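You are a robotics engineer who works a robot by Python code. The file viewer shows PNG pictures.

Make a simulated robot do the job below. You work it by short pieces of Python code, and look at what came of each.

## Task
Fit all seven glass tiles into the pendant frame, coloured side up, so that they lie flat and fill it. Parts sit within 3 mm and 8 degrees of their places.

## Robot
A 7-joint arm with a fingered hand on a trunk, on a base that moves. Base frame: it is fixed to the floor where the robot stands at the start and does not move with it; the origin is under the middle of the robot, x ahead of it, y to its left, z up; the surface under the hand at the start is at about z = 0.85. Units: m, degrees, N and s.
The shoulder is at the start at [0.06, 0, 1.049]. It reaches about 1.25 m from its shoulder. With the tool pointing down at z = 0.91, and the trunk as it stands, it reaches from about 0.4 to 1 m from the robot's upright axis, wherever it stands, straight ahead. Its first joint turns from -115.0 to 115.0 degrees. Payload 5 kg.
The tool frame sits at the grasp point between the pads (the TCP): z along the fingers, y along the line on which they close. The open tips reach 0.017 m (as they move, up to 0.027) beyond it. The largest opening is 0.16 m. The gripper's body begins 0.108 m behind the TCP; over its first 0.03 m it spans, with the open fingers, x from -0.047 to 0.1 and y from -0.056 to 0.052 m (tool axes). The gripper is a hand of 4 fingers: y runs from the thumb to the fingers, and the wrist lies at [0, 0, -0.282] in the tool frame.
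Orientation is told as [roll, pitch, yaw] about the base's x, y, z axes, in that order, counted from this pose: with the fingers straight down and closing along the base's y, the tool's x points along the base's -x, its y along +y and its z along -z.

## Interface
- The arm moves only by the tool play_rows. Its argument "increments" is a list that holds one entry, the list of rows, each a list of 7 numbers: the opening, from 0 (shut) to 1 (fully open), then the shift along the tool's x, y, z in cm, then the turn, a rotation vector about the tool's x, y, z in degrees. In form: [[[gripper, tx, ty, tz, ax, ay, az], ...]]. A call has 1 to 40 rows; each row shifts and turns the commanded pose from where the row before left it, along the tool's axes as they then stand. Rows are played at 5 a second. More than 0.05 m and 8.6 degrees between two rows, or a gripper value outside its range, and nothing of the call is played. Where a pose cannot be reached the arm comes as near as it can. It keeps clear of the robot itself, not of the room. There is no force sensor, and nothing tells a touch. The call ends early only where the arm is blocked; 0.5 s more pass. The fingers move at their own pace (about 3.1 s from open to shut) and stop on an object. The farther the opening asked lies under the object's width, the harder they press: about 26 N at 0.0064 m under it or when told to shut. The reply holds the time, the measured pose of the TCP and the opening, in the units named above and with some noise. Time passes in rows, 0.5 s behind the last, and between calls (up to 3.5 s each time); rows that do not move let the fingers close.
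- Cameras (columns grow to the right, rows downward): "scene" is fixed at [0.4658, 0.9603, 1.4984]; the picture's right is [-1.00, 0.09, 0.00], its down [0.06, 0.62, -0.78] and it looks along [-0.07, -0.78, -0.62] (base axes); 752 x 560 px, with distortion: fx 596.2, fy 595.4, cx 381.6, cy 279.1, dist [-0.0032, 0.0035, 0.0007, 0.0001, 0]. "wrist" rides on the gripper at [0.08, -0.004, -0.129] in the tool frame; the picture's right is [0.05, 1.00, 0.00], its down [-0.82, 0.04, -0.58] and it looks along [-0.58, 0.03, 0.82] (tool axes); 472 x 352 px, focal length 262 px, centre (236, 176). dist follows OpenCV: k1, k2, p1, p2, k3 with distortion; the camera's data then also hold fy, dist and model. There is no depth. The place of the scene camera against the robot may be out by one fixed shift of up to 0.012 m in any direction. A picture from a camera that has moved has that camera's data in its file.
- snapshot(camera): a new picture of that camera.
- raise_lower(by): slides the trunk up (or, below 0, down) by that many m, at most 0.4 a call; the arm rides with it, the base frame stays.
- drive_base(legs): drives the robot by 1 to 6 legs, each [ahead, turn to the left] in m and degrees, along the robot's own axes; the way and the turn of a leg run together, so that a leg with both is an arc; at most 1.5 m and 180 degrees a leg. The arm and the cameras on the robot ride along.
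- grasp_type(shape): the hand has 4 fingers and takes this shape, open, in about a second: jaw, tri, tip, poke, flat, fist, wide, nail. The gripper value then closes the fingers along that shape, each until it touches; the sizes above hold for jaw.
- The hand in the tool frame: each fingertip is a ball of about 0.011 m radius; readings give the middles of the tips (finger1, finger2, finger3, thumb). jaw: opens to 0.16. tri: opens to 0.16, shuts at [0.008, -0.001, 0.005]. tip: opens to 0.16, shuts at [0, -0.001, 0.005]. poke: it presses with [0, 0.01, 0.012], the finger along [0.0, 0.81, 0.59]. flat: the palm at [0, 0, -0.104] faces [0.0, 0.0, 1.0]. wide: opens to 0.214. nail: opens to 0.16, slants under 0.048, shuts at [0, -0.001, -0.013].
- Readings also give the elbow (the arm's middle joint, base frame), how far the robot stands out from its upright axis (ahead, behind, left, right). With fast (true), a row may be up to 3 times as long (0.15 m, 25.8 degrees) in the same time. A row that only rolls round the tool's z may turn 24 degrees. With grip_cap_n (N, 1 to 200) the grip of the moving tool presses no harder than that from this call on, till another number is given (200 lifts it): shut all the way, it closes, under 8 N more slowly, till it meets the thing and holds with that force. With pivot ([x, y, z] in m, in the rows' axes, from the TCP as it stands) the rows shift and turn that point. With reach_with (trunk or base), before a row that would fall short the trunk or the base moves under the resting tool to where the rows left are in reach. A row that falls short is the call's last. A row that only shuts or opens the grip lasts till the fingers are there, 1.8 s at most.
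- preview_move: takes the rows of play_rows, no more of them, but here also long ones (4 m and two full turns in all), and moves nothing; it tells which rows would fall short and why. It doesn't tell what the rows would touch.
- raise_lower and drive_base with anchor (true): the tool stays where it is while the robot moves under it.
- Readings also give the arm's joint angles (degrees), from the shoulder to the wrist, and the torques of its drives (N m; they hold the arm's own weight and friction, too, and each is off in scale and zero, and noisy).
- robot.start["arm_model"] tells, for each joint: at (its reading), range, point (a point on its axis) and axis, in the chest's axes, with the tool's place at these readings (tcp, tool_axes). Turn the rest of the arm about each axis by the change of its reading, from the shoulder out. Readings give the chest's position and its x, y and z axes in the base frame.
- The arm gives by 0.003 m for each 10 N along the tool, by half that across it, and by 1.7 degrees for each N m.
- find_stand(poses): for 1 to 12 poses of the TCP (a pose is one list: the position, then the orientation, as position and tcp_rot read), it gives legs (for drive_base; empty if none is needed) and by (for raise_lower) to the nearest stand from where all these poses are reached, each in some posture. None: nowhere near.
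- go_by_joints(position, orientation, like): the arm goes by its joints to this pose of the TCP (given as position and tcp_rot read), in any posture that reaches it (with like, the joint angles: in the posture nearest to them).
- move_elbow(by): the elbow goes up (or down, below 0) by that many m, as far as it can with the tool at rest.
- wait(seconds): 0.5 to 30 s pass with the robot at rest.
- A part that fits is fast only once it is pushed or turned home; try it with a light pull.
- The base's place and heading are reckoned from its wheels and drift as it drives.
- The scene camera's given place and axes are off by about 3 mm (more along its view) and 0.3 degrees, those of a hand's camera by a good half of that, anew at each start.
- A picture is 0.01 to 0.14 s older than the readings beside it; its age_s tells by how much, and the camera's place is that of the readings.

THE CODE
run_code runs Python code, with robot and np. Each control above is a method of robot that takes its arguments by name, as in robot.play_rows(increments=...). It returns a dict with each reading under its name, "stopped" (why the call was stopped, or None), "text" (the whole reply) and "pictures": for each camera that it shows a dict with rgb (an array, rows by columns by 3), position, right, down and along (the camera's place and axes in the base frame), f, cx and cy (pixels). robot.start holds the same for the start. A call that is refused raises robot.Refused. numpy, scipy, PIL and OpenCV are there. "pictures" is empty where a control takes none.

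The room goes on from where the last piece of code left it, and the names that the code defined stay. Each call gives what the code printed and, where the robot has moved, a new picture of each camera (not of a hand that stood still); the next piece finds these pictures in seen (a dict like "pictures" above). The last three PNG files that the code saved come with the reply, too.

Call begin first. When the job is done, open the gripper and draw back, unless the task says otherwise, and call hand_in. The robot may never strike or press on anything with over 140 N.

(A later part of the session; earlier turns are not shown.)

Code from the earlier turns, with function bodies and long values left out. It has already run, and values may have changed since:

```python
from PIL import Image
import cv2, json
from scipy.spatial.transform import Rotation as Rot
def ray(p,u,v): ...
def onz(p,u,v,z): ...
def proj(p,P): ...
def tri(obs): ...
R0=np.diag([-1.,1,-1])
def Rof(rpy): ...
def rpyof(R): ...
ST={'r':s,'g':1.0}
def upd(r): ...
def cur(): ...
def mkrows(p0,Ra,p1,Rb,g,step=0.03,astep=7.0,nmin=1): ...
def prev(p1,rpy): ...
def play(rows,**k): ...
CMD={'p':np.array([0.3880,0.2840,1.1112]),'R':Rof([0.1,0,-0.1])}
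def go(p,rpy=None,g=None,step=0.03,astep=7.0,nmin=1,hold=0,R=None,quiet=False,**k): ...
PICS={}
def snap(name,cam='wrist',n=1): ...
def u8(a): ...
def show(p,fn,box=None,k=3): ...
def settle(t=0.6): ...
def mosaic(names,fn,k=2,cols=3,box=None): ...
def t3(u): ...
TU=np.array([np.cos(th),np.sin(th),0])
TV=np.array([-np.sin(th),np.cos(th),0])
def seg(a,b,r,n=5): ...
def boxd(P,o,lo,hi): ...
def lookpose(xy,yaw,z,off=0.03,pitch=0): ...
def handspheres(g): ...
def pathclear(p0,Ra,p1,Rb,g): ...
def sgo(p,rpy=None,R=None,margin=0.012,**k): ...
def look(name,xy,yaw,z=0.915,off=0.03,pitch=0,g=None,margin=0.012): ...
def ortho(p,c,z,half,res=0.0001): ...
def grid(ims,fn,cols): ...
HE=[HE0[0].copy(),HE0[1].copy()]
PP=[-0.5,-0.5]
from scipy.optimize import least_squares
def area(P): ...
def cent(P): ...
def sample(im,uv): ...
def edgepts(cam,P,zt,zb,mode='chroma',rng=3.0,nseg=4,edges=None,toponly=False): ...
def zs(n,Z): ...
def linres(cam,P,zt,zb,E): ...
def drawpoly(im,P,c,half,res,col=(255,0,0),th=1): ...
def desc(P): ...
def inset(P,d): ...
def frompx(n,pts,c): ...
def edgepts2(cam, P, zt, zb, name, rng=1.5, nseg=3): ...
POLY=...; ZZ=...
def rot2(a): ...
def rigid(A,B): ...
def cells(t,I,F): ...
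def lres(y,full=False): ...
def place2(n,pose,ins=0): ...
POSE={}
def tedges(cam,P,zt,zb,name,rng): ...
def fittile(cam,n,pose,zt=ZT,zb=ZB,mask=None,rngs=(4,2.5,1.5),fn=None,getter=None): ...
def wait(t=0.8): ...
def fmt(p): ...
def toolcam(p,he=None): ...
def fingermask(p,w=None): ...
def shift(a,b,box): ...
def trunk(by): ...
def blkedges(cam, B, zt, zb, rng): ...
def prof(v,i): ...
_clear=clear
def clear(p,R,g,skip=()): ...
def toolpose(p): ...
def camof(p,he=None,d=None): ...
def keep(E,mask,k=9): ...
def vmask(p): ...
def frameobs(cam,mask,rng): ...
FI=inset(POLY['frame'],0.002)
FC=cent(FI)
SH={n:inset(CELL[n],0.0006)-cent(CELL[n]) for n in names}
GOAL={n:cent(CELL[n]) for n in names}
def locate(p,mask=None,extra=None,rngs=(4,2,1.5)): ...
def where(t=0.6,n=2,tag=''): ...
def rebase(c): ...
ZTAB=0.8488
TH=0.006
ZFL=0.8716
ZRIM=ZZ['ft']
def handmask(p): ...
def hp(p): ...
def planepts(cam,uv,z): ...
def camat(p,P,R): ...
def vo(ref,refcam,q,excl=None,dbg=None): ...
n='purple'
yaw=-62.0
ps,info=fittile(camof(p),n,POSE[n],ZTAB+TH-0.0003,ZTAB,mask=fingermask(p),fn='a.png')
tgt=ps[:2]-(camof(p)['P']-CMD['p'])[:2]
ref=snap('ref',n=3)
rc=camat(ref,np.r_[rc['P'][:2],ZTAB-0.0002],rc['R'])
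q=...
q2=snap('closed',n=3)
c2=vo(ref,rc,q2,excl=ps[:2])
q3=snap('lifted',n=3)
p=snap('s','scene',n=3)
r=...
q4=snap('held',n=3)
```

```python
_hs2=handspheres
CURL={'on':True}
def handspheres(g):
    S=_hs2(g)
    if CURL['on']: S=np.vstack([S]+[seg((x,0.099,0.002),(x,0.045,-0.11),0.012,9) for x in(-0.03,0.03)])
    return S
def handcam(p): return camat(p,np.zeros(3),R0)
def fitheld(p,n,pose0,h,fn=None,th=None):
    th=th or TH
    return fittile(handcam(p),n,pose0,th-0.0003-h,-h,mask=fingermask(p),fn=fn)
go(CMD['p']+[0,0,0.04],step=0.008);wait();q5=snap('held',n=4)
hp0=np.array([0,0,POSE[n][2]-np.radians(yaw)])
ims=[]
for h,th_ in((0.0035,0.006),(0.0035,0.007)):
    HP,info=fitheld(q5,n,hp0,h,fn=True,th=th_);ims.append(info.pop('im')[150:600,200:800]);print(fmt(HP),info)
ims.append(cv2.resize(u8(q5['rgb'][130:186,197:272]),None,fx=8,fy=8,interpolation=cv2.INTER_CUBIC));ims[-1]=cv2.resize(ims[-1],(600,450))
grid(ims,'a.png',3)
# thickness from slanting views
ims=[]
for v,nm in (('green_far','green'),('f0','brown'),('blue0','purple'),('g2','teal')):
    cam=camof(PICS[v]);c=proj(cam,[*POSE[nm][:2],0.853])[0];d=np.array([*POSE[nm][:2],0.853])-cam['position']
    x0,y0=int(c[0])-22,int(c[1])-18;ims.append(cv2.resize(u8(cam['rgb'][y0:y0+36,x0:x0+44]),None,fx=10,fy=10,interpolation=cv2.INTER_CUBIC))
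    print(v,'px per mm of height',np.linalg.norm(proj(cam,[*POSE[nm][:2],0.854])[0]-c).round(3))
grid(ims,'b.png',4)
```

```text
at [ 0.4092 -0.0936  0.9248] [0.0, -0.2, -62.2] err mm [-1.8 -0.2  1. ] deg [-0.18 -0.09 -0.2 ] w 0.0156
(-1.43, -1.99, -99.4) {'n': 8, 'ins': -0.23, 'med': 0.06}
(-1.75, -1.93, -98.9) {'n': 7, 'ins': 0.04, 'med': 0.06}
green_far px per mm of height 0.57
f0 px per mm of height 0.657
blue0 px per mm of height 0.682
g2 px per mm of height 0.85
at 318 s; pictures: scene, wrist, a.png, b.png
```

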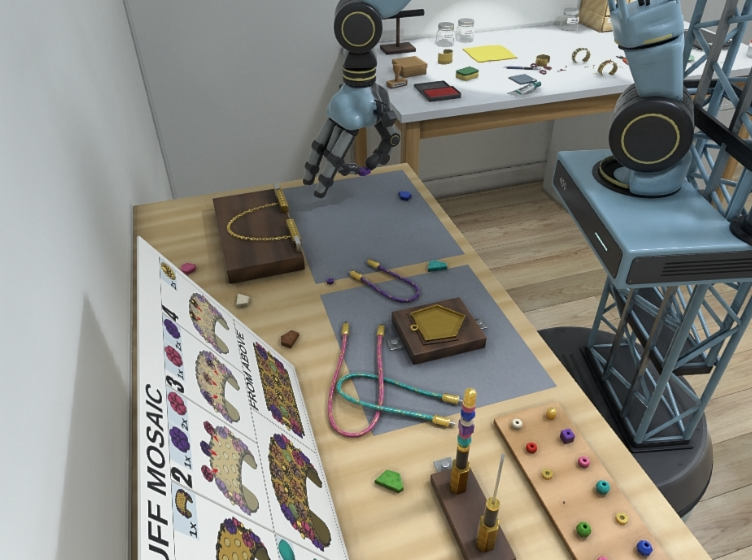

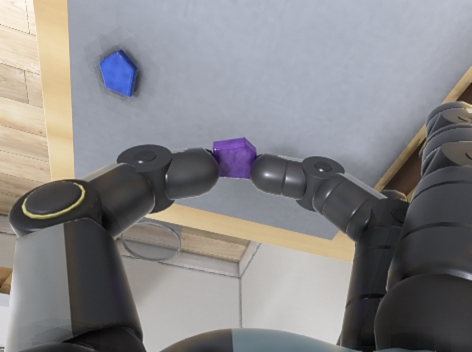

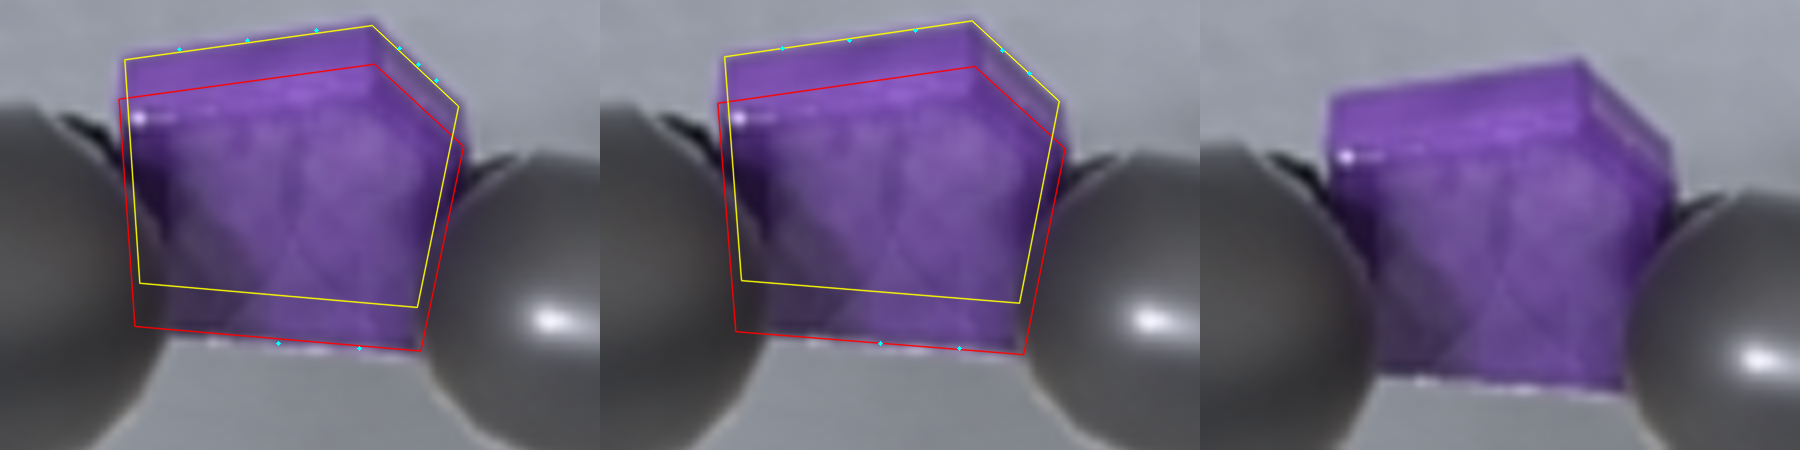

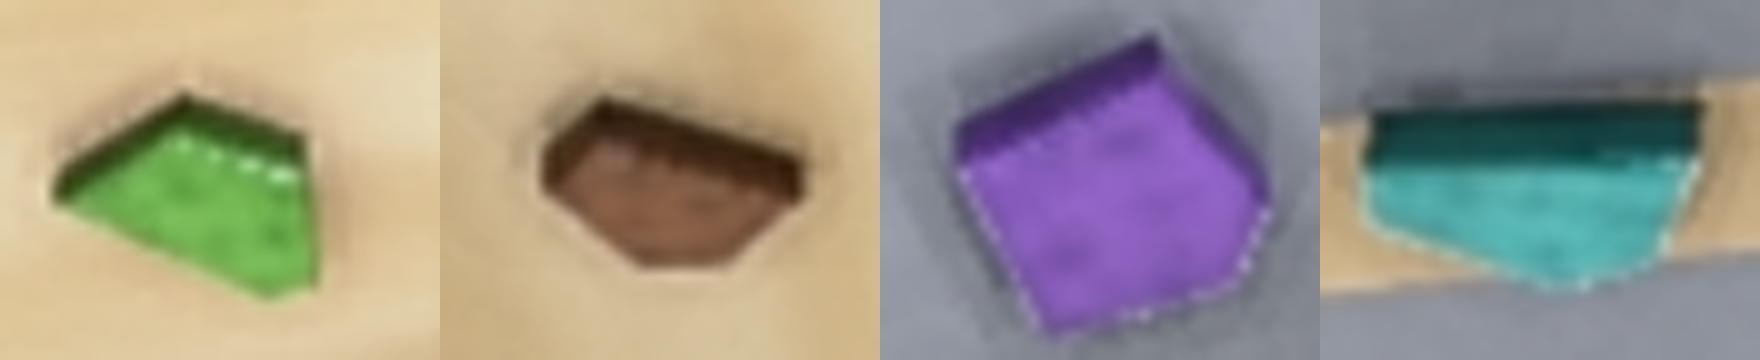

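```python
TH=0.007
def fitheld(p,n,pose0,h,fn=None): return fittile(handcam(p),n,pose0,TH-0.0005-h,-h,mask=fingermask(p),fn=fn)
HP,info=fitheld(q5,n,hp0,0.004);print(fmt(HP),info)
def yawof(R): return np.arctan2(-R[1,0],-R[0,0])
def heldworld(c,HP,h):
    Rw=c['R']@R0;X=c['P']+Rw@np.array([HP[0],HP[1],-h]);a=yawof(c['R'])+HP[2]
    return np.array([X[0],X[1],(a+np.pi)%(2*np.pi)-np.pi]),X[2]
yp=-np.degrees(HP[2]);print(yp)
sgo([0.40,-0.02,0.96],[0,0,-30],step=0.015,astep=5)
sgo([0.36,0.2,0.96],[0,0,30],step=0.02,astep=5)
sgo([*FC,0.93],[0,0,yp],step=0.02,astep=5)
sgo([*FC,0.886],step=0.006,margin=0.003);c=where()
q=PICS['t'];print(fmt(fitheld(q,n,HP,0.004,fn='a.png')[0]))
off=c['P']-CMD['p']
for z in np.arange(0.879,0.8725,-0.001):
    go(np.array([FC[0],FC[1],z])-off,quiet=True);c=where(tag='%.4f'%z);print('      h?',round((c['P'][2]-ZFL)*1e3,2),ST['r']['joint torques'][1],shift(q,PICS['t'],(218,140,250,182)).round(2))
    if c['P'][2]-z>0.0014: break
go(CMD['p']+[0,0,0.012],step=0.004)
```

```text
(-1.39, -1.92, -99.2) {'n': 7, 'ins': -0.04, 'med': 0.06}
99.18568328479708
at [ 0.4003 -0.0194  0.9598] [-0.2, -0.1, -30.1] err mm [ 0.3  0.6 -0.2] deg [-0.22  0.01 -0.1 ] w 0.0155
at [0.3588 0.2016 0.9615] [0.1, -0.1, 30.1] err mm [-1.2  1.6  1.5] deg [ 0.14 -0.04  0.1 ] w 0.0155
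at [0.3198 0.3013 0.9308] [0.0, 0.3, 99.1] err mm [-0.3 -1.7  0.8] deg [-0.3  -0.05 -0.09] w 0.0155
at [0.3185 0.3019 0.8863] [0.0, 0.2, 99.1] err mm [-1.6 -1.1  0.3] deg [-0.2  -0.03 -0.09] w 0.0155
 true-cmd [-0.39 -1.37  0.06] [-0.29  0.06 -0.22] true [-0.39 -1.37 10.26] 0.09
(-1.74, -1.63, -100.0)
0.8790 true-cmd [-0.63 -1.59  0.27] [-0.29  0.14 -0.13] true [-0.24 -0.22  3.41] 0.14
      h? 7.61 -29.8 [0.1  0.21]
0.8780 true-cmd [-0.58 -1.42  0.02] [-0.27  0.09 -0.17] true [-0.18 -0.05  2.15] 0.15
      h? 6.35 -30.17 [0.12 0.28]
0.8770 true-cmd [-0.41 -0.34 -0.11] [-0.26  0.1  -0.15] true [-0.02  1.04  1.03] 0.14
      h? 5.23 -28.59 [0.33 1.12]
0.8760 true-cmd [-0.42 -0.34  0.88] [-0.26  0.08 -0.15] true [-0.03  1.03  1.01] 0.13
      h? 5.21 -29.63 [0.35 1.11]
0.8750 true-cmd [-0.31 -0.17  0.71] [-0.27  0.02 -0.16] true [ 0.08  1.21 -0.16] 0.16
      h? 4.04 -29.57 [0.34 1.78]
0.8740 true-cmd [-0.33 -0.    1.31] [-0.32 -0.01 -0.17] true [ 0.06  1.37 -0.56] 0.16
      h? 3.64 -28.67 [0.29 1.87]
0.8730 true-cmd [-0.4  -0.06  2.29] [-0.27 -0.12 -0.13] true [-0.    1.31 -0.58] 0.11
      h? 3.62 -29.15 [0.33 1.93]
at [0.3212 0.3052 0.8851] [-0.1, 0.2, 99.1] err mm [0.7 0.8 0.2] deg [-0.18 -0.13 -0.09] w 0.015
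at 337 s; pictures: scene, wrist, a.png
```

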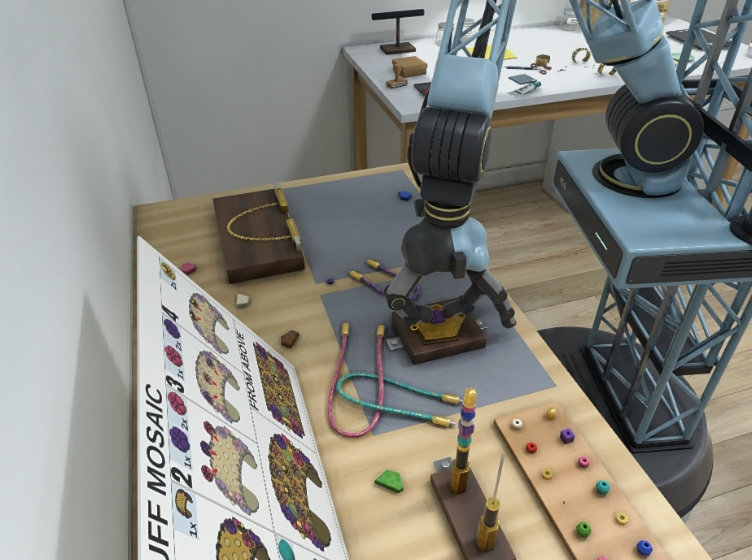

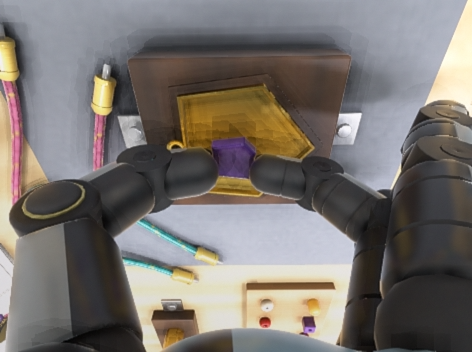

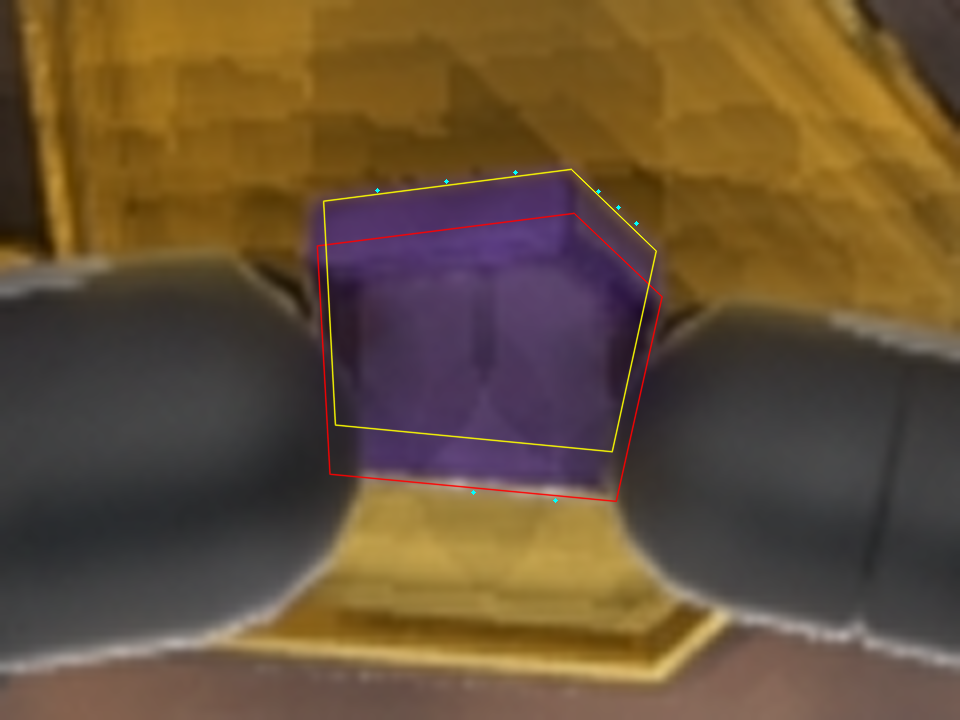

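```python
PICS['pressed']=PICS['t'];PICS['before']=q
c=where();q6=PICS['after']=PICS['t']
print(shift(PICS['pressed'],q6,(218,140,250,182)))
ims=[cv2.resize(u8(PICS[k]['rgb'][128:190,200:270]*1.3),None,fx=8,fy=8,interpolation=cv2.INTER_CUBIC) for k in('pre','before','pressed','after')]
grid(ims,'a.png',2)
HP,info=fitheld(q6,n,HP,0.0037,fn='b.png');print(fmt(HP),info)
```

```text
true-cmd [0.23 0.78 1.07] [-0.25  0.03 -0.19] true [ 0.62  2.15 10.2 ] 0.11
[-0.7897059  -0.71503997]
(-1.78, -2.51, -100.9) {'n': 8, 'ins': -0.7, 'med': 0.08}
at 338 s; pictures: scene, wrist, a.png, b.png
```

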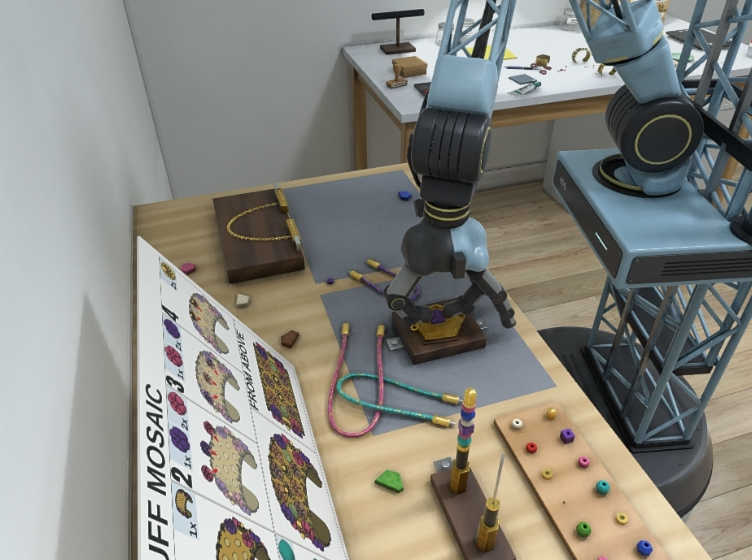

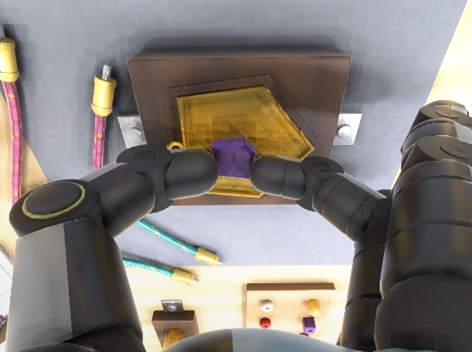

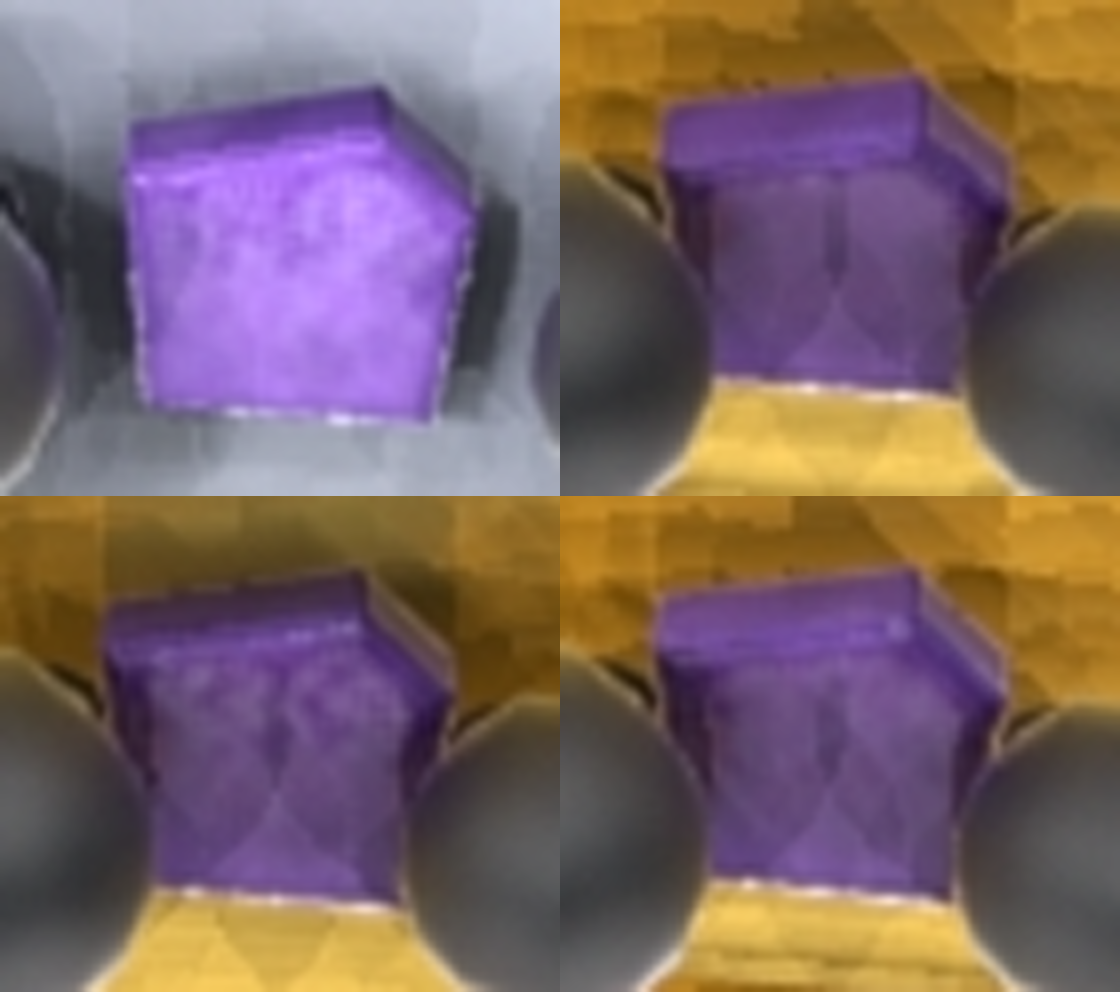

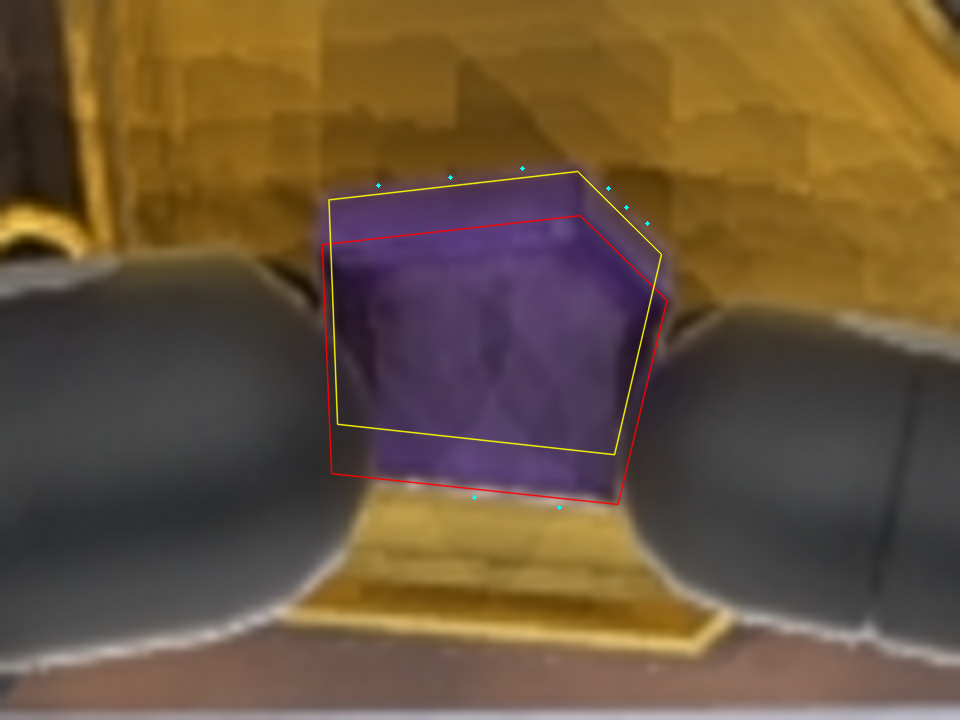

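```python
HELD=dict(n='purple',HP=np.array([-0.0016,-0.0022,np.radians(-100.3)]),h=0.0038)
def gaps(n,pose,others={}):
    P=place2(n,pose);out={}
    e=np.roll(FI,-1,0)-FI;nr=np.c_[e[:,1],-e[:,0]]/np.linalg.norm(e,axis=1)[:,None]
    for i in range(5):
        d=((FI[i]-P)@nr[i]).min()
        if d<0.004: out['w%d'%i]=round(float(d*1e3),2)
    for m,ps in others.items():
        if m==n: continue
        Q=place2(m,ps);best=-1
        for A,B in((P,Q),(Q,P)):
            e=np.roll(A,-1,0)-A;nn=np.c_[e[:,1],-e[:,0]]/np.linalg.norm(e,axis=1)[:,None]
            best=max(best,max(((B-A[i])@nn[i]).min() for i in range(len(A))))
        if best<0.005: out[m]=round(float(best*1e3),2)
    return out
PLACED={}
def state(t=0.5):
    wait(t);p=snap('t',n=2);c=locate(p);ps,zb=heldworld(c,HELD['HP'],HELD['h']);return c,ps,zb
def servo(tp,zb,tol=0.0003,ztol=(-0.0005,0.0006),maxit=10,gain=0.8,verbose=True):
    for it in range(maxit+1):
        c,ps,z=state();e=tp-ps;e[2]=(e[2]+np.pi)%(2*np.pi)-np.pi;ez=z-zb
        if verbose: print(it,'err',(-e[:2]*1e3).round(2),round(np.degrees(-e[2]),2),'above floor',round((z-ZFL)*1e3,2),gaps(HELD['n'],ps,PLACED),round(c['med'],2))
        if np.linalg.norm(e[:2])<tol and ztol[0]<=ez<=ztol[1] and abs(e[2])<np.radians(0.6): return True
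        if it==maxit: return False
        g_=1.0 if np.linalg.norm(e[:2])>0.0012 else gain
        Rn_=Rot.from_euler('z',e[2]).as_matrix()@CMD['R'] if abs(e[2])>np.radians(0.3) else CMD['R']
        dz=-ez*(1.0 if abs(ez)>0.0012 else 0.6)
        go(CMD['p']+np.r_[e[:2]*g_,dz],R=Rn_,step=0.003,quiet=True)
def overlay(fn,p=None,box=None,k=6,held=True):
    p=p or PICS['t'];c=p['cam'];box=box or (150,90,330,230)
    im=cv2.resize(u8(p['rgb'][box[1]:box[3],box[0]:box[2]]*1.15),None,fx=k,fy=k,interpolation=cv2.INTER_CUBIC)
    L=[(FI,ZRIM,(0,0,255))]+[(place2(m,ps),ZFL+TH-0.0005,(0,255,0)) for m,ps in PLACED.items()]
    if held:
        ps,zb=heldworld(c,HELD['HP'],HELD['h']);L+=[(place2(HELD['n'],ps),zb,(255,255,0)),(place2(HELD['n'],ps),zb+TH-0.0005,(255,0,0))]
    for P,z,col in L:
        q=(proj(c,np.c_[P,np.full(len(P),z)])-box[:2]+0.5)*k-0.5;cv2.polylines(im,[np.round(q*16).astype(np.int32)],True,col,1,cv2.LINE_AA,4)
    if fn: Image.fromarray(im).save(fn)
    return im
n='purple';tp=np.r_[GOAL[n]+[-0.0006,-0.0008],0]
P1=CMD['p']+np.r_[tp[:2]-heldworld(c,HELD['HP'],HELD['h'])[0][:2],0]
print(pathclear(CMD['p'],CMD['R'],P1-[0,0,0.01],CMD['R'],0.1),_clear(P1-[0,0,0.01],CMD['R'],0.1,skip=('fblock',)))
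go(P1,step=0.008)
servo(tp,ZRIM+0.0015,tol=0.0005,ztol=(-0.0008,0.0008));overlay('a.png')
```

```text
(-0.0025636028089248575, 'fblock') (0.14442550987985464, 'card')
at [0.3307 0.3263 0.8855] [0.0, 0.3, 99.1] err mm [-0.3 -0.7  0.6] deg [-0.3  -0.05 -0.09] w 0.015
0 err [-0.31 -0.42] -1.33 above floor 9.64 {'w3': 1.54, 'w4': 1.46} 0.13
1 err [-0.12 -0.12] 0.11 above floor 5.93 {'w3': 1.49, 'w4': 1.42} 0.13
at 341 s; pictures: scene, wrist, a.png
```

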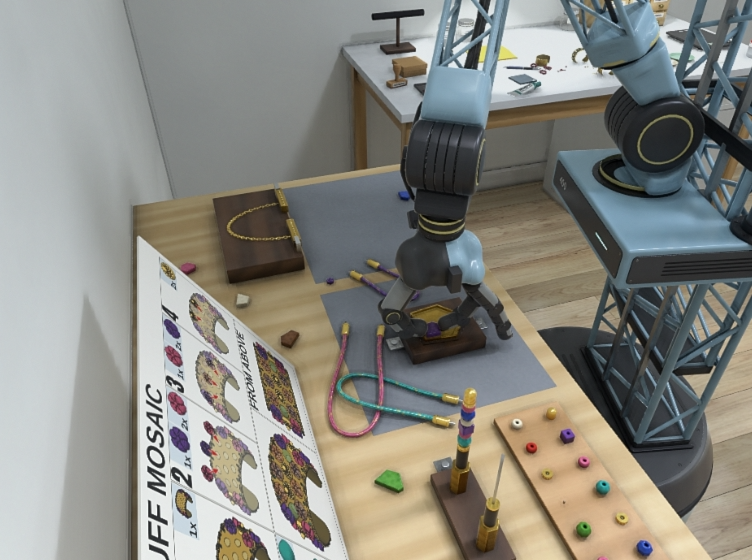

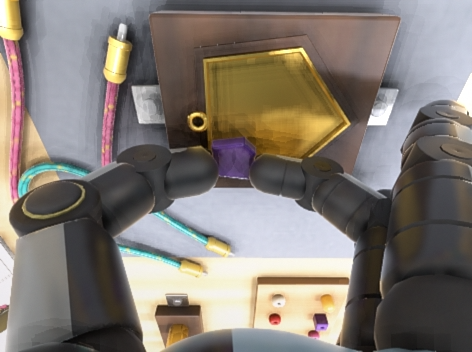

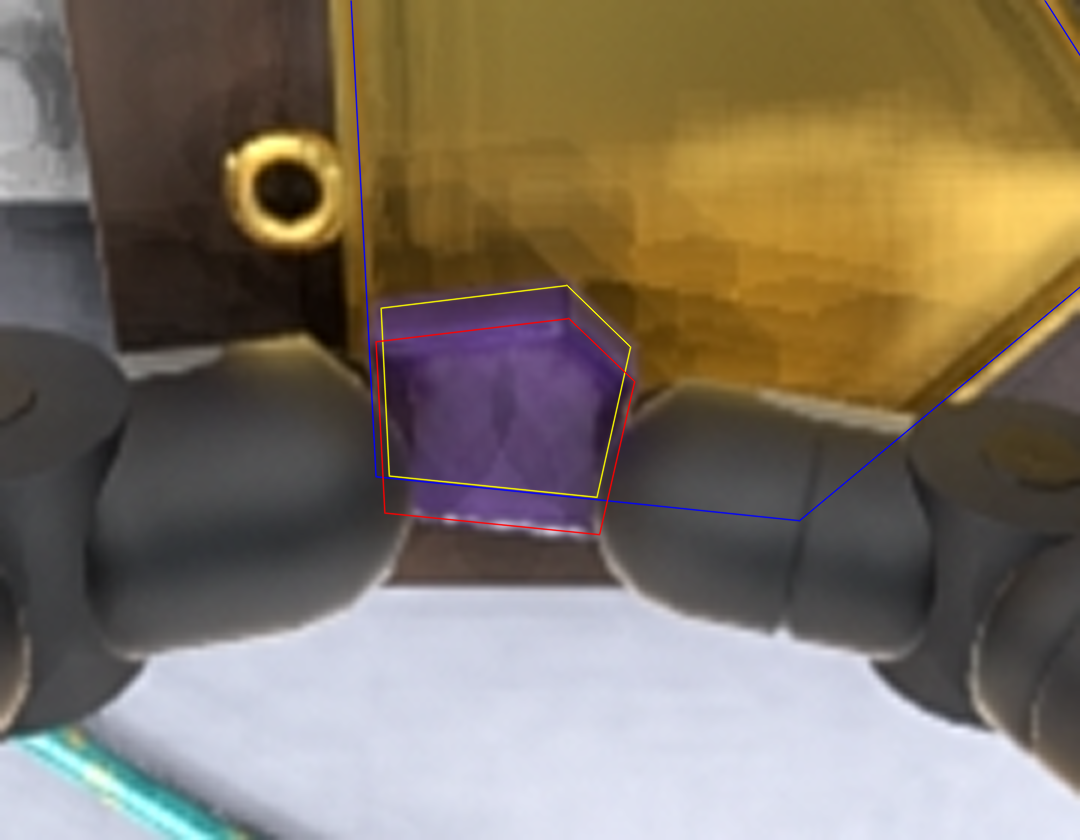

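```python
def cornerpose(n,gap):
    ps=np.r_[GOAL[n],0.0];P=place2(n,ps)
    e=np.roll(FI,-1,0)-FI;nr=np.c_[e[:,1],-e[:,0]]/np.linalg.norm(e,axis=1)[:,None]
    d=np.array([((FI[i]-P)@nr[i]).min() for i in range(5)]);k=np.nonzero(d<0.001)[0]
    return ps+np.r_[np.linalg.lstsq(nr[k],d[k]-gap,rcond=None)[0],0]
servo(tp,ZFL+0.0013,tol=0.0008,ztol=(-0.0007,0.0006),maxit=3)
servo(cornerpose(n,0.0001),ZFL+0.0012,tol=0.0004,ztol=(-0.0007,0.0007),maxit=4)
im1=overlay(None)
print(ST['r']['width'])
go(CMD['p'],g=0.125,hold=3);c=where();PLACED[n]=heldworld(c,HELD['HP'],HELD['h'])[0];im2=overlay(None,held=False);print(ST['r']['fingertips'])
grid([im1,im2],'a.png',2)
```

```text
0 err [-0.09 -0.12] 0.09 above floor 5.93 {'w3': 1.46, 'w4': 1.42} 0.13
1 err [-0.03  0.25] 0.12 above floor 1.18 {'w3': 1.32, 'w4': 1.05} 0.13
0 err [-0.95 -1.1 ] 0.1 above floor 1.16 {'w3': 1.25, 'w4': 1.07} 0.14
1 err [-0.05 -0.18] 0.1 above floor 1.29 {'w3': 0.17, 'w4': 0.25} 0.11
0.0149
at [0.3321 0.3284 0.8773] [-0.1, 0.2, 100.5] err mm [-0.1 -0.2  0.9] deg [-0.18 -0.13 -0.01] w 0.0191
 true-cmd [-0.08  0.34  0.24] [-0.08 -0.45 -0.11] true [12.06 25.88  0.85] 0.11
[[0.0297, 0.1245, -0.0149], [-0.0011, 0.0195, -0.012], [-0.0299, 0.1241, -0.0134], [0.0005, -0.023, -0.0126]]
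at 347 s; pictures: scene, wrist
```

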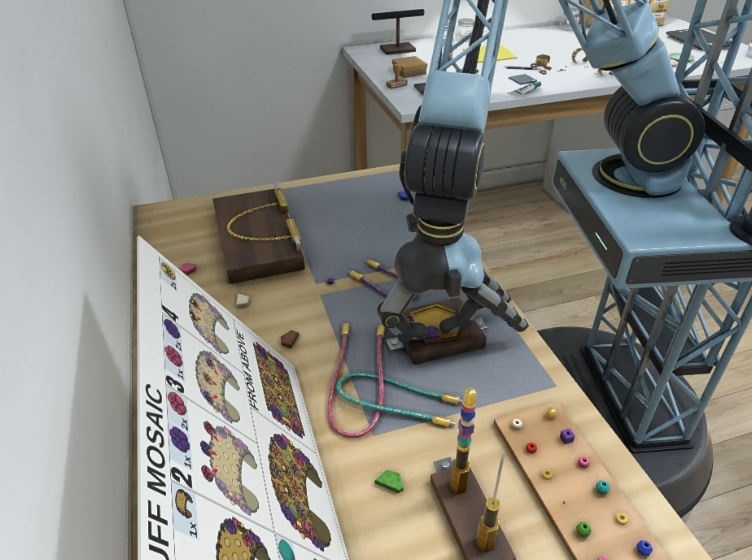

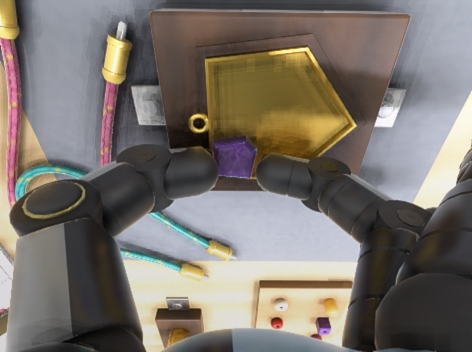

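```python
CURL['on']=False
go(CMD['p'],g=0.16,hold=2,quiet=True)
go(CMD['p']+[0,0,0.012],step=0.003,quiet=True)
def lookframe(yaw=None,z=0.905,off=0.035,g=0.3):
    R=CMD['R'] if yaw is None else Rof([0,0,yaw])
    sgo(np.r_[CMD['p'][:2],max(z,CMD['p'][2])],margin=0.003,quiet=True,step=0.01)
    sgo(np.r_[FC,z]-off*R[:,0],R=R,g=g,quiet=True,hold=3,step=0.015);wait();p=snap('t',n=4);return locate(p)
def pedges(cam,P,zt,zb,name,rng):
    # generic colour edge: projection on the inside-outside colour difference, shading removed
    def md(pr):
        ci=pr[:16].mean(0);co=pr[-16:].mean(0);ci=ci/np.linalg.norm(ci);co=co/np.linalg.norm(co)
        w=ci-co;w-=(w@(ci+co))*(ci+co)/np.linalg.norm(ci+co)**2
        return pr@w/(np.linalg.norm(w)+1e-9)
    return np.array(edgepts(cam,P,zt,zb,md,rng,4))
c=lookframe()
ps,info=fittile(c,n,PLACED[n],ZFL+TH-0.0005,ZFL,mask=vmask(PICS['t']),getter=pedges,rngs=(2.5,2,1.5),fn='p1.png');print(fmt(ps),fmt(PLACED[n]),info,gaps(n,ps),c['med'])
im=u8(ortho(c,FC,ZFL+TH,0.048,0.0001));drawpoly(im,FI,FC,0.048,0.0001,(0,0,255));drawpoly(im,place2(n,ps),FC,0.048,0.0001);grid([im],'p2.png',1)
```

```text
(334.11, 328.52, 2.2) (334.65, 327.73, 0.1) {'n': 18, 'ins': 0.07, 'med': 0.43} {'w3': 0.1, 'w4': -0.95} 0.17343110793317784
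at 352 s; pictures: scene, wrist, p1.png, p2.png
```

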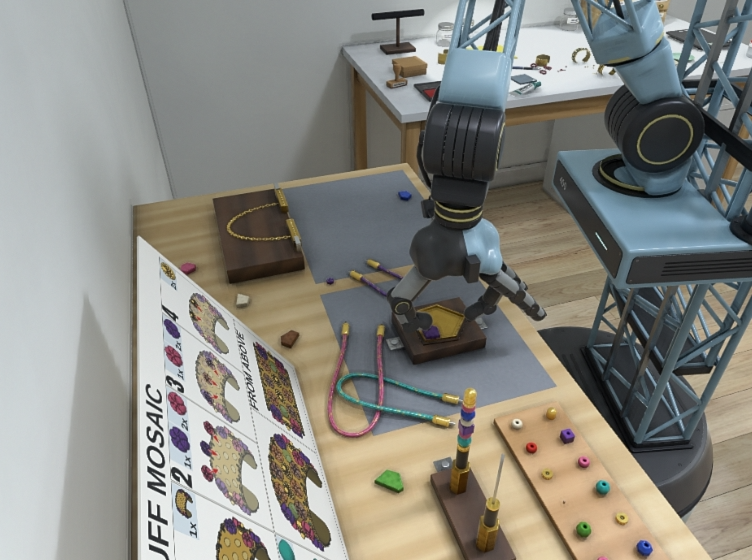

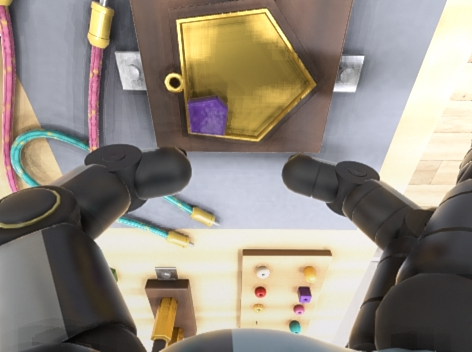

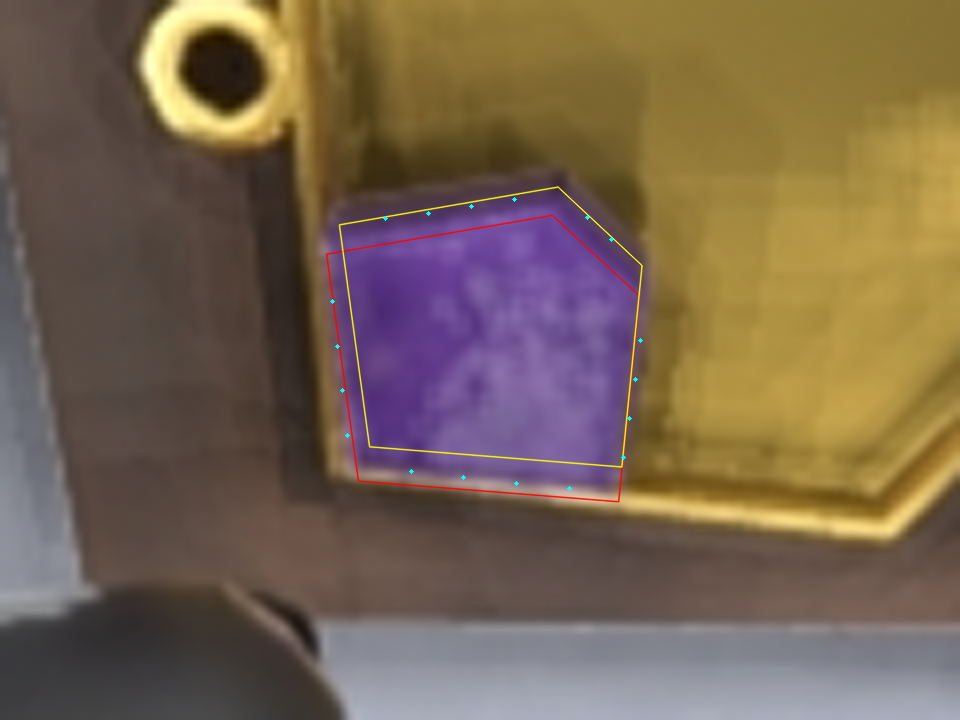

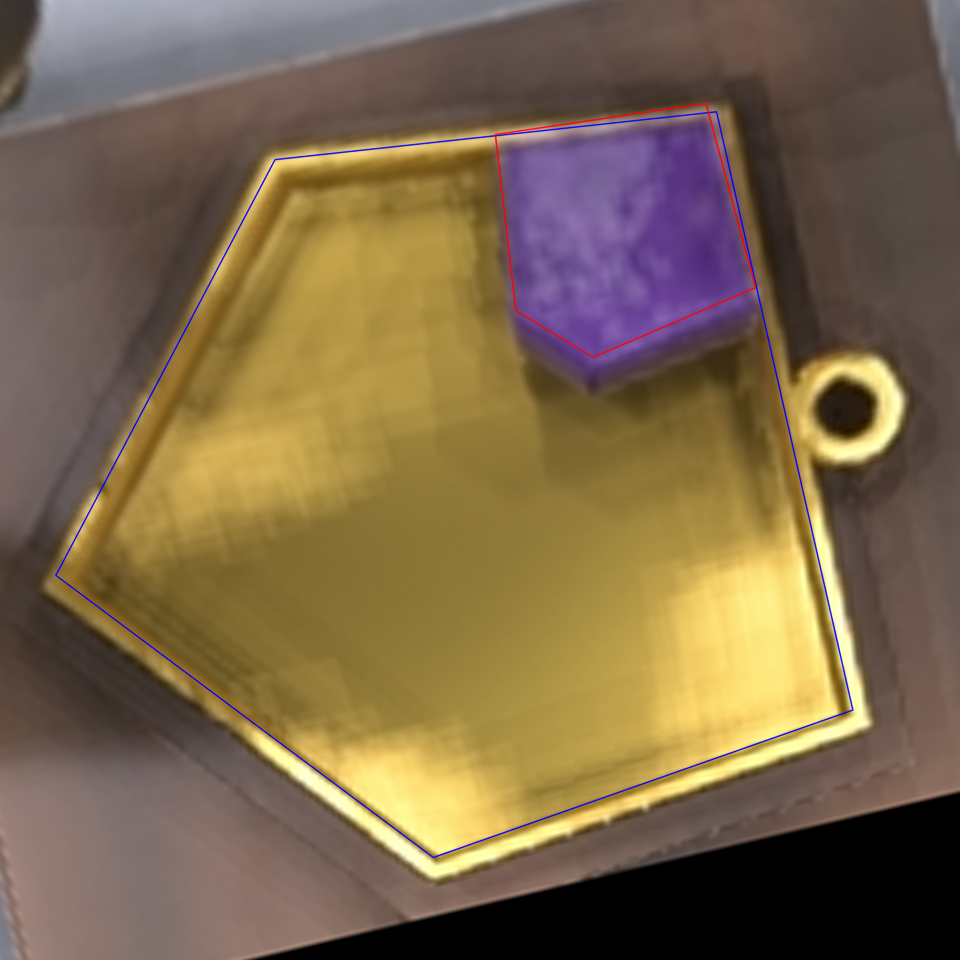

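```python
PICS['placed_purple']=PICS['t']
def cover(uvs,G):
    h=cv2.convexHull(uvs.astype(np.float32),returnPoints=False)[:,0];Q=uvs[h]
    if area(Q)<0: Q=Q[::-1]
    e=np.roll(Q,-1,0)-Q;e/=np.linalg.norm(e,axis=1)[:,None]+1e-12
    sd=np.min([(G[1]-Q[i,1])*e[i,0]-(G[0]-Q[i,0])*e[i,1] for i in range(len(Q))],0)
    return np.clip(0.5+sd/1.2,0,1),sd
def prism(n,ps,zb,ins=0.0,tilt=(0,0)):
    P=place2(n,np.r_[0,0,ps[2]],ins+1e-9);P1=place2(n,np.r_[0,0,ps[2]],ins+0.0005);P2=place2(n,np.r_[0,0,ps[2]],ins+0.0013)
    k=len(P);V=np.vstack([np.c_[P,np.zeros(k)],np.c_[P,np.full(k,TH-0.0015)],np.c_[P1,np.full(k,TH-0.0004)],np.c_[P2,np.full(k,TH)]])
    V=(V-[0,0,0.0045])@Rot.from_rotvec([tilt[0],tilt[1],0]).as_matrix().T+[0,0,0.0045]
    return V+[ps[0],ps[1],zb]
SIGC=1.1
def cfit(cam,n,ps,zb,others={},mask=None,frame=True,freetilt=False,fn=None,sig=None,zfl=None,bg=None,insw=0.15):
    sig=sig or SIGC;ps=np.array(ps,float)
    uv=proj(cam,prism(n,ps,zb));x0,y0=np.maximum(uv.min(0).astype(int)-14,0);x1,y1=np.minimum(uv.max(0).astype(int)+15,[472,352])
    im=cam['rgb'][y0:y1,x0:x1].astype(np.float64);G=np.meshgrid(np.arange(x0,x1),np.arange(y0,y1))
    Yl=im@[0.299,0.587,0.114];C=np.stack([im[...,2]-Yl,im[...,0]-Yl],-1).reshape(-1,2)
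    base=[np.ones(Yl.shape)]
    if frame: base.append(cover(proj(cam,np.c_[POLY['frame'],np.full(5,ZRIM)]),G)[0])
    if bg is not None: base+=[b[y0:y1,x0:x1].astype(float) for b in bg]
    cp=cam['position'];back=[];front=[]
    for m,q in others.items():
        if m==n: continue
        V=prism(m,q,ZFL);cv_=cover(proj(cam,V),G)[0]
        if cv_.sum()<3: continue
        cv_=cv_*(cover(proj(cam,np.vstack([V[len(SH[m]):],V[:len(SH[m])]+[0,0,0.0]])),G)[0]>0)
        P=place2(n,ps);Q=place2(m,q);e=np.roll(P,-1,0)-P;nn=np.c_[e[:,1],-e[:,0]]/np.linalg.norm(e,axis=1)[:,None]
        i=np.argmax([((Q-P[i])@nn[i]).min() for i in range(len(P))])
        (front if ((cp[:2]-P[i])@nn[i]>0 and zb<ZFL+TH-0.0005) else back).append((np.linalg.norm(q[:2]-cp[:2]),cv_))
    back=[c for d,c in sorted(back,key=lambda a:-a[0])];front=[c for d,c in sorted(front,key=lambda a:-a[0])]
    fm=None
    if mask is not None: fm=mask[y0:y1,x0:x1]
    inner=cover(proj(cam,np.c_[FI,np.full(5,ZRIM)]),G)[0] if (frame and zb<ZRIM) else None
    def layers(x):
        V=prism(n,ps+[x[0]*1e-3,x[1]*1e-3,np.radians(x[2])],zb,x[3]*1e-3,np.radians(x[4:6]) if freetilt else (0,0));k=len(SH[n])
        sil,sd=cover(proj(cam,V),G);top=cover(proj(cam,V[2*k:3*k]),G)[0]
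        if inner is not None:
            V2=V.copy();V2[:k,2]=np.maximum(V2[:k,2],ZRIM);up=cover(proj(cam,V2),G)[0];sil=np.maximum(up,np.minimum(sil,inner))
        L=[]
        for c_ in base+back+[sil,top]+front:
            L=[l*(1-c_) for l in L]+[c_]
        return L,sd
    x=np.zeros(6)
    for band,sg in((9,sig*1.0),(5,sig)):
        sd=layers(x)[1];w=(np.abs(sd)<band)
        if fm is not None: w&=cv2.dilate(fm,np.ones((5,5),np.uint8))==0
        w&=im.max(2)<252;w=w.ravel();Yb=cv2.GaussianBlur(Yl,(0,0),sg).ravel()[w];sc_=(1/(0.05*Yb+1.5))[:,None]
        def f(x):
            A=np.stack([cv2.GaussianBlur(l*Yl,(0,0),sg).ravel()[w] for l in layers(x)[0]],1)*sc_
            k=np.linalg.solve(A.T@A+1e-1*np.eye(A.shape[1]),A.T@(C[w]*sc_))
            return np.r_[(A@k-C[w]*sc_).ravel()/4,x[3]/insw,x[0]/3,x[1]/3,x[2]/8,x[4]/4,x[5]/4]
        so=least_squares(f,x,loss='soft_l1',f_scale=0.5,jac=lambda x:np.stack([(f(x+e)-f(x-e))/0.1 for e in np.eye(6)*0.05],1),max_nfev=20);x=so.x
    out=ps+[x[0]*1e-3,x[1]*1e-3,np.radians(x[2])];info=dict(ins=round(float(x[3]),2),rms=round(float(np.sqrt(np.mean(so.fun**2))*4),2))
    if freetilt: info['tilt']=x[4:6].round(1)
    if fn:
        k=7;I=cv2.resize(u8(im*1.15),None,fx=k,fy=k,interpolation=cv2.INTER_CUBIC);V=proj(cam,prism(n,out,zb,0,np.radians(x[4:6]) if freetilt else (0,0)))
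        q=(V[cv2.convexHull(V.astype(np.float32),returnPoints=False)[:,0]]-[x0,y0]+0.5)*k-0.5;cv2.polylines(I,[np.round(q*16).astype(np.int32)],True,(255,0,0) if n not in('pink','brown') else (0,255,255),1,cv2.LINE_AA,4)
        I=cv2.resize(I,(500,int(500*I.shape[0]/I.shape[1])));J=np.zeros((520,500,3),np.uint8);J[:min(520,I.shape[0])]=I[:520];info['im']=J
    return out,info
def pop(info): return info.pop('im')
for sg in (0.7,1.0,1.3,1.7):
    a,i1=cfit(c,n,PLACED[n],ZFL,mask=vmask(PICS['t']),sig=sg);b,i2=cfit(handcam(q5),n,HP,-0.004,mask=fingermask(q5),frame=False,sig=sg);print(sg,fmt(a),gaps(n,a),i1,fmt(b),i2)
ims=[]
a,i1=cfit(c,n,PLACED[n],ZFL,mask=vmask(PICS['t']),fn=True);ims.append(pop(i1))
for k in('held','before','pressed','after'):
    q=PICS[k];b,i2=cfit(handcam(q),n,HP,-0.0038,mask=fingermask(q),frame=False,fn=True,freetilt=True);ims.append(pop(i2));print(k,fmt(b),i2)
grid(ims[:4],'p1.png',4)
for k in ('purple0','purple1','purple2','blue0','teal0','teal1','teal2','blue1','blue2','pink0','pink1','brown0','brown1','brown2','green0','green1','white0','white1','white2'):
    m=k[:-1];b,i2=cfit(camof(PICS[k]),m,POSE[m],ZTAB,frame=False,insw=2);print(k,fmt(b),i2)
```

```text
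0.7 (334.38, 327.65, 0.6) {'w3': 0.29, 'w4': 0.24} {'ins': -0.53, 'rms': 1.09} (-1.32, -2.05, -99.7) {'ins': -0.02, 'rms': 0.87}
1.0 (334.39, 327.65, 0.7) {'w3': 0.27, 'w4': 0.21} {'ins': -0.5, 'rms': 0.89} (-1.33, -2.08, -99.9) {'ins': -0.04, 'rms': 0.8}
1.3 (334.39, 327.62, 0.8) {'w3': 0.26, 'w4': 0.23} {'ins': -0.46, 'rms': 0.86} (-1.33, -2.10, -100.0) {'ins': -0.05, 'rms': 0.76}
1.7 (334.38, 327.66, 0.9) {'w3': 0.24, 'w4': 0.17} {'ins': -0.33, 'rms': 0.98} (-1.34, -2.11, -100.2) {'ins': -0.06, 'rms': 0.72}
held (-1.38, -2.16, -101.3) {'ins': -0.13, 'rms': 0.77, 'tilt': array([-3. ,  1.5])}
before (-1.55, -2.25, -103.0) {'ins': -0.33, 'rms': 1.21, 'tilt': array([-5.2,  3.2])}
pressed (-1.24, -2.08, -101.8) {'ins': -0.36, 'rms': 1.04, 'tilt': array([-3.6, -3.7])}
after (-1.56, -2.65, -102.3) {'ins': -0.46, 'rms': 1.14, 'tilt': array([-2.1, -1. ])}
purple0 (410.73, -93.47, -160.5) {'ins': -0.72, 'rms': 0.3}
purple1 (410.41, -93.66, -160.0) {'ins': -0.33, 'rms': 0.43}
purple2 (410.28, -93.77, -161.2) {'ins': -0.56, 'rms': 0.29}
blue0 (320.49, -110.79, -88.1) {'ins': -0.21, 'rms': 0.62}
teal0 (293.72, 134.58, 166.1) {'ins': -0.51, 'rms': 1.52}
teal1 (293.43, 135.26, 165.9) {'ins': -0.2, 'rms': 1.48}
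teal2 (292.98, 134.38, 166.5) {'ins': -1.16, 'rms': 1.52}
blue1 (320.34, -110.77, -87.3) {'ins': -0.73, 'rms': 1.04}
blue2 (320.02, -111.54, -86.7) {'ins': -0.41, 'rms': 0.76}
pink0 (729.94, 100.50, 126.0) {'ins': -0.01, 'rms': 0.32}
pink1 (729.69, 100.58, 126.4) {'ins': 0.07, 'rms': 0.3}
brown0 (545.68, 295.32, 4.6) {'ins': 0.34, 'rms': 0.48}
brown1 (546.85, 296.72, 3.3) {'ins': 0.45, 'rms': 0.63}
brown2 (547.34, 295.80, 4.2) {'ins': 0.33, 'rms': 0.5}
green0 (415.89, 554.02, -173.8) {'ins': 0.1, 'rms': 0.39}
green1 (416.55, 554.54, -173.8) {'ins': 0.29, 'rms': 0.32}
white0 (625.39, 198.60, -13.8) {'ins': -0.85, 'rms': 0.22}
white1 (625.22, 198.22, -12.9) {'ins': -0.42, 'rms': 0.2}
white2 (624.88, 198.65, -12.9) {'ins': -0.49, 'rms': 0.25}
at 352 s; pictures: p1.png
```

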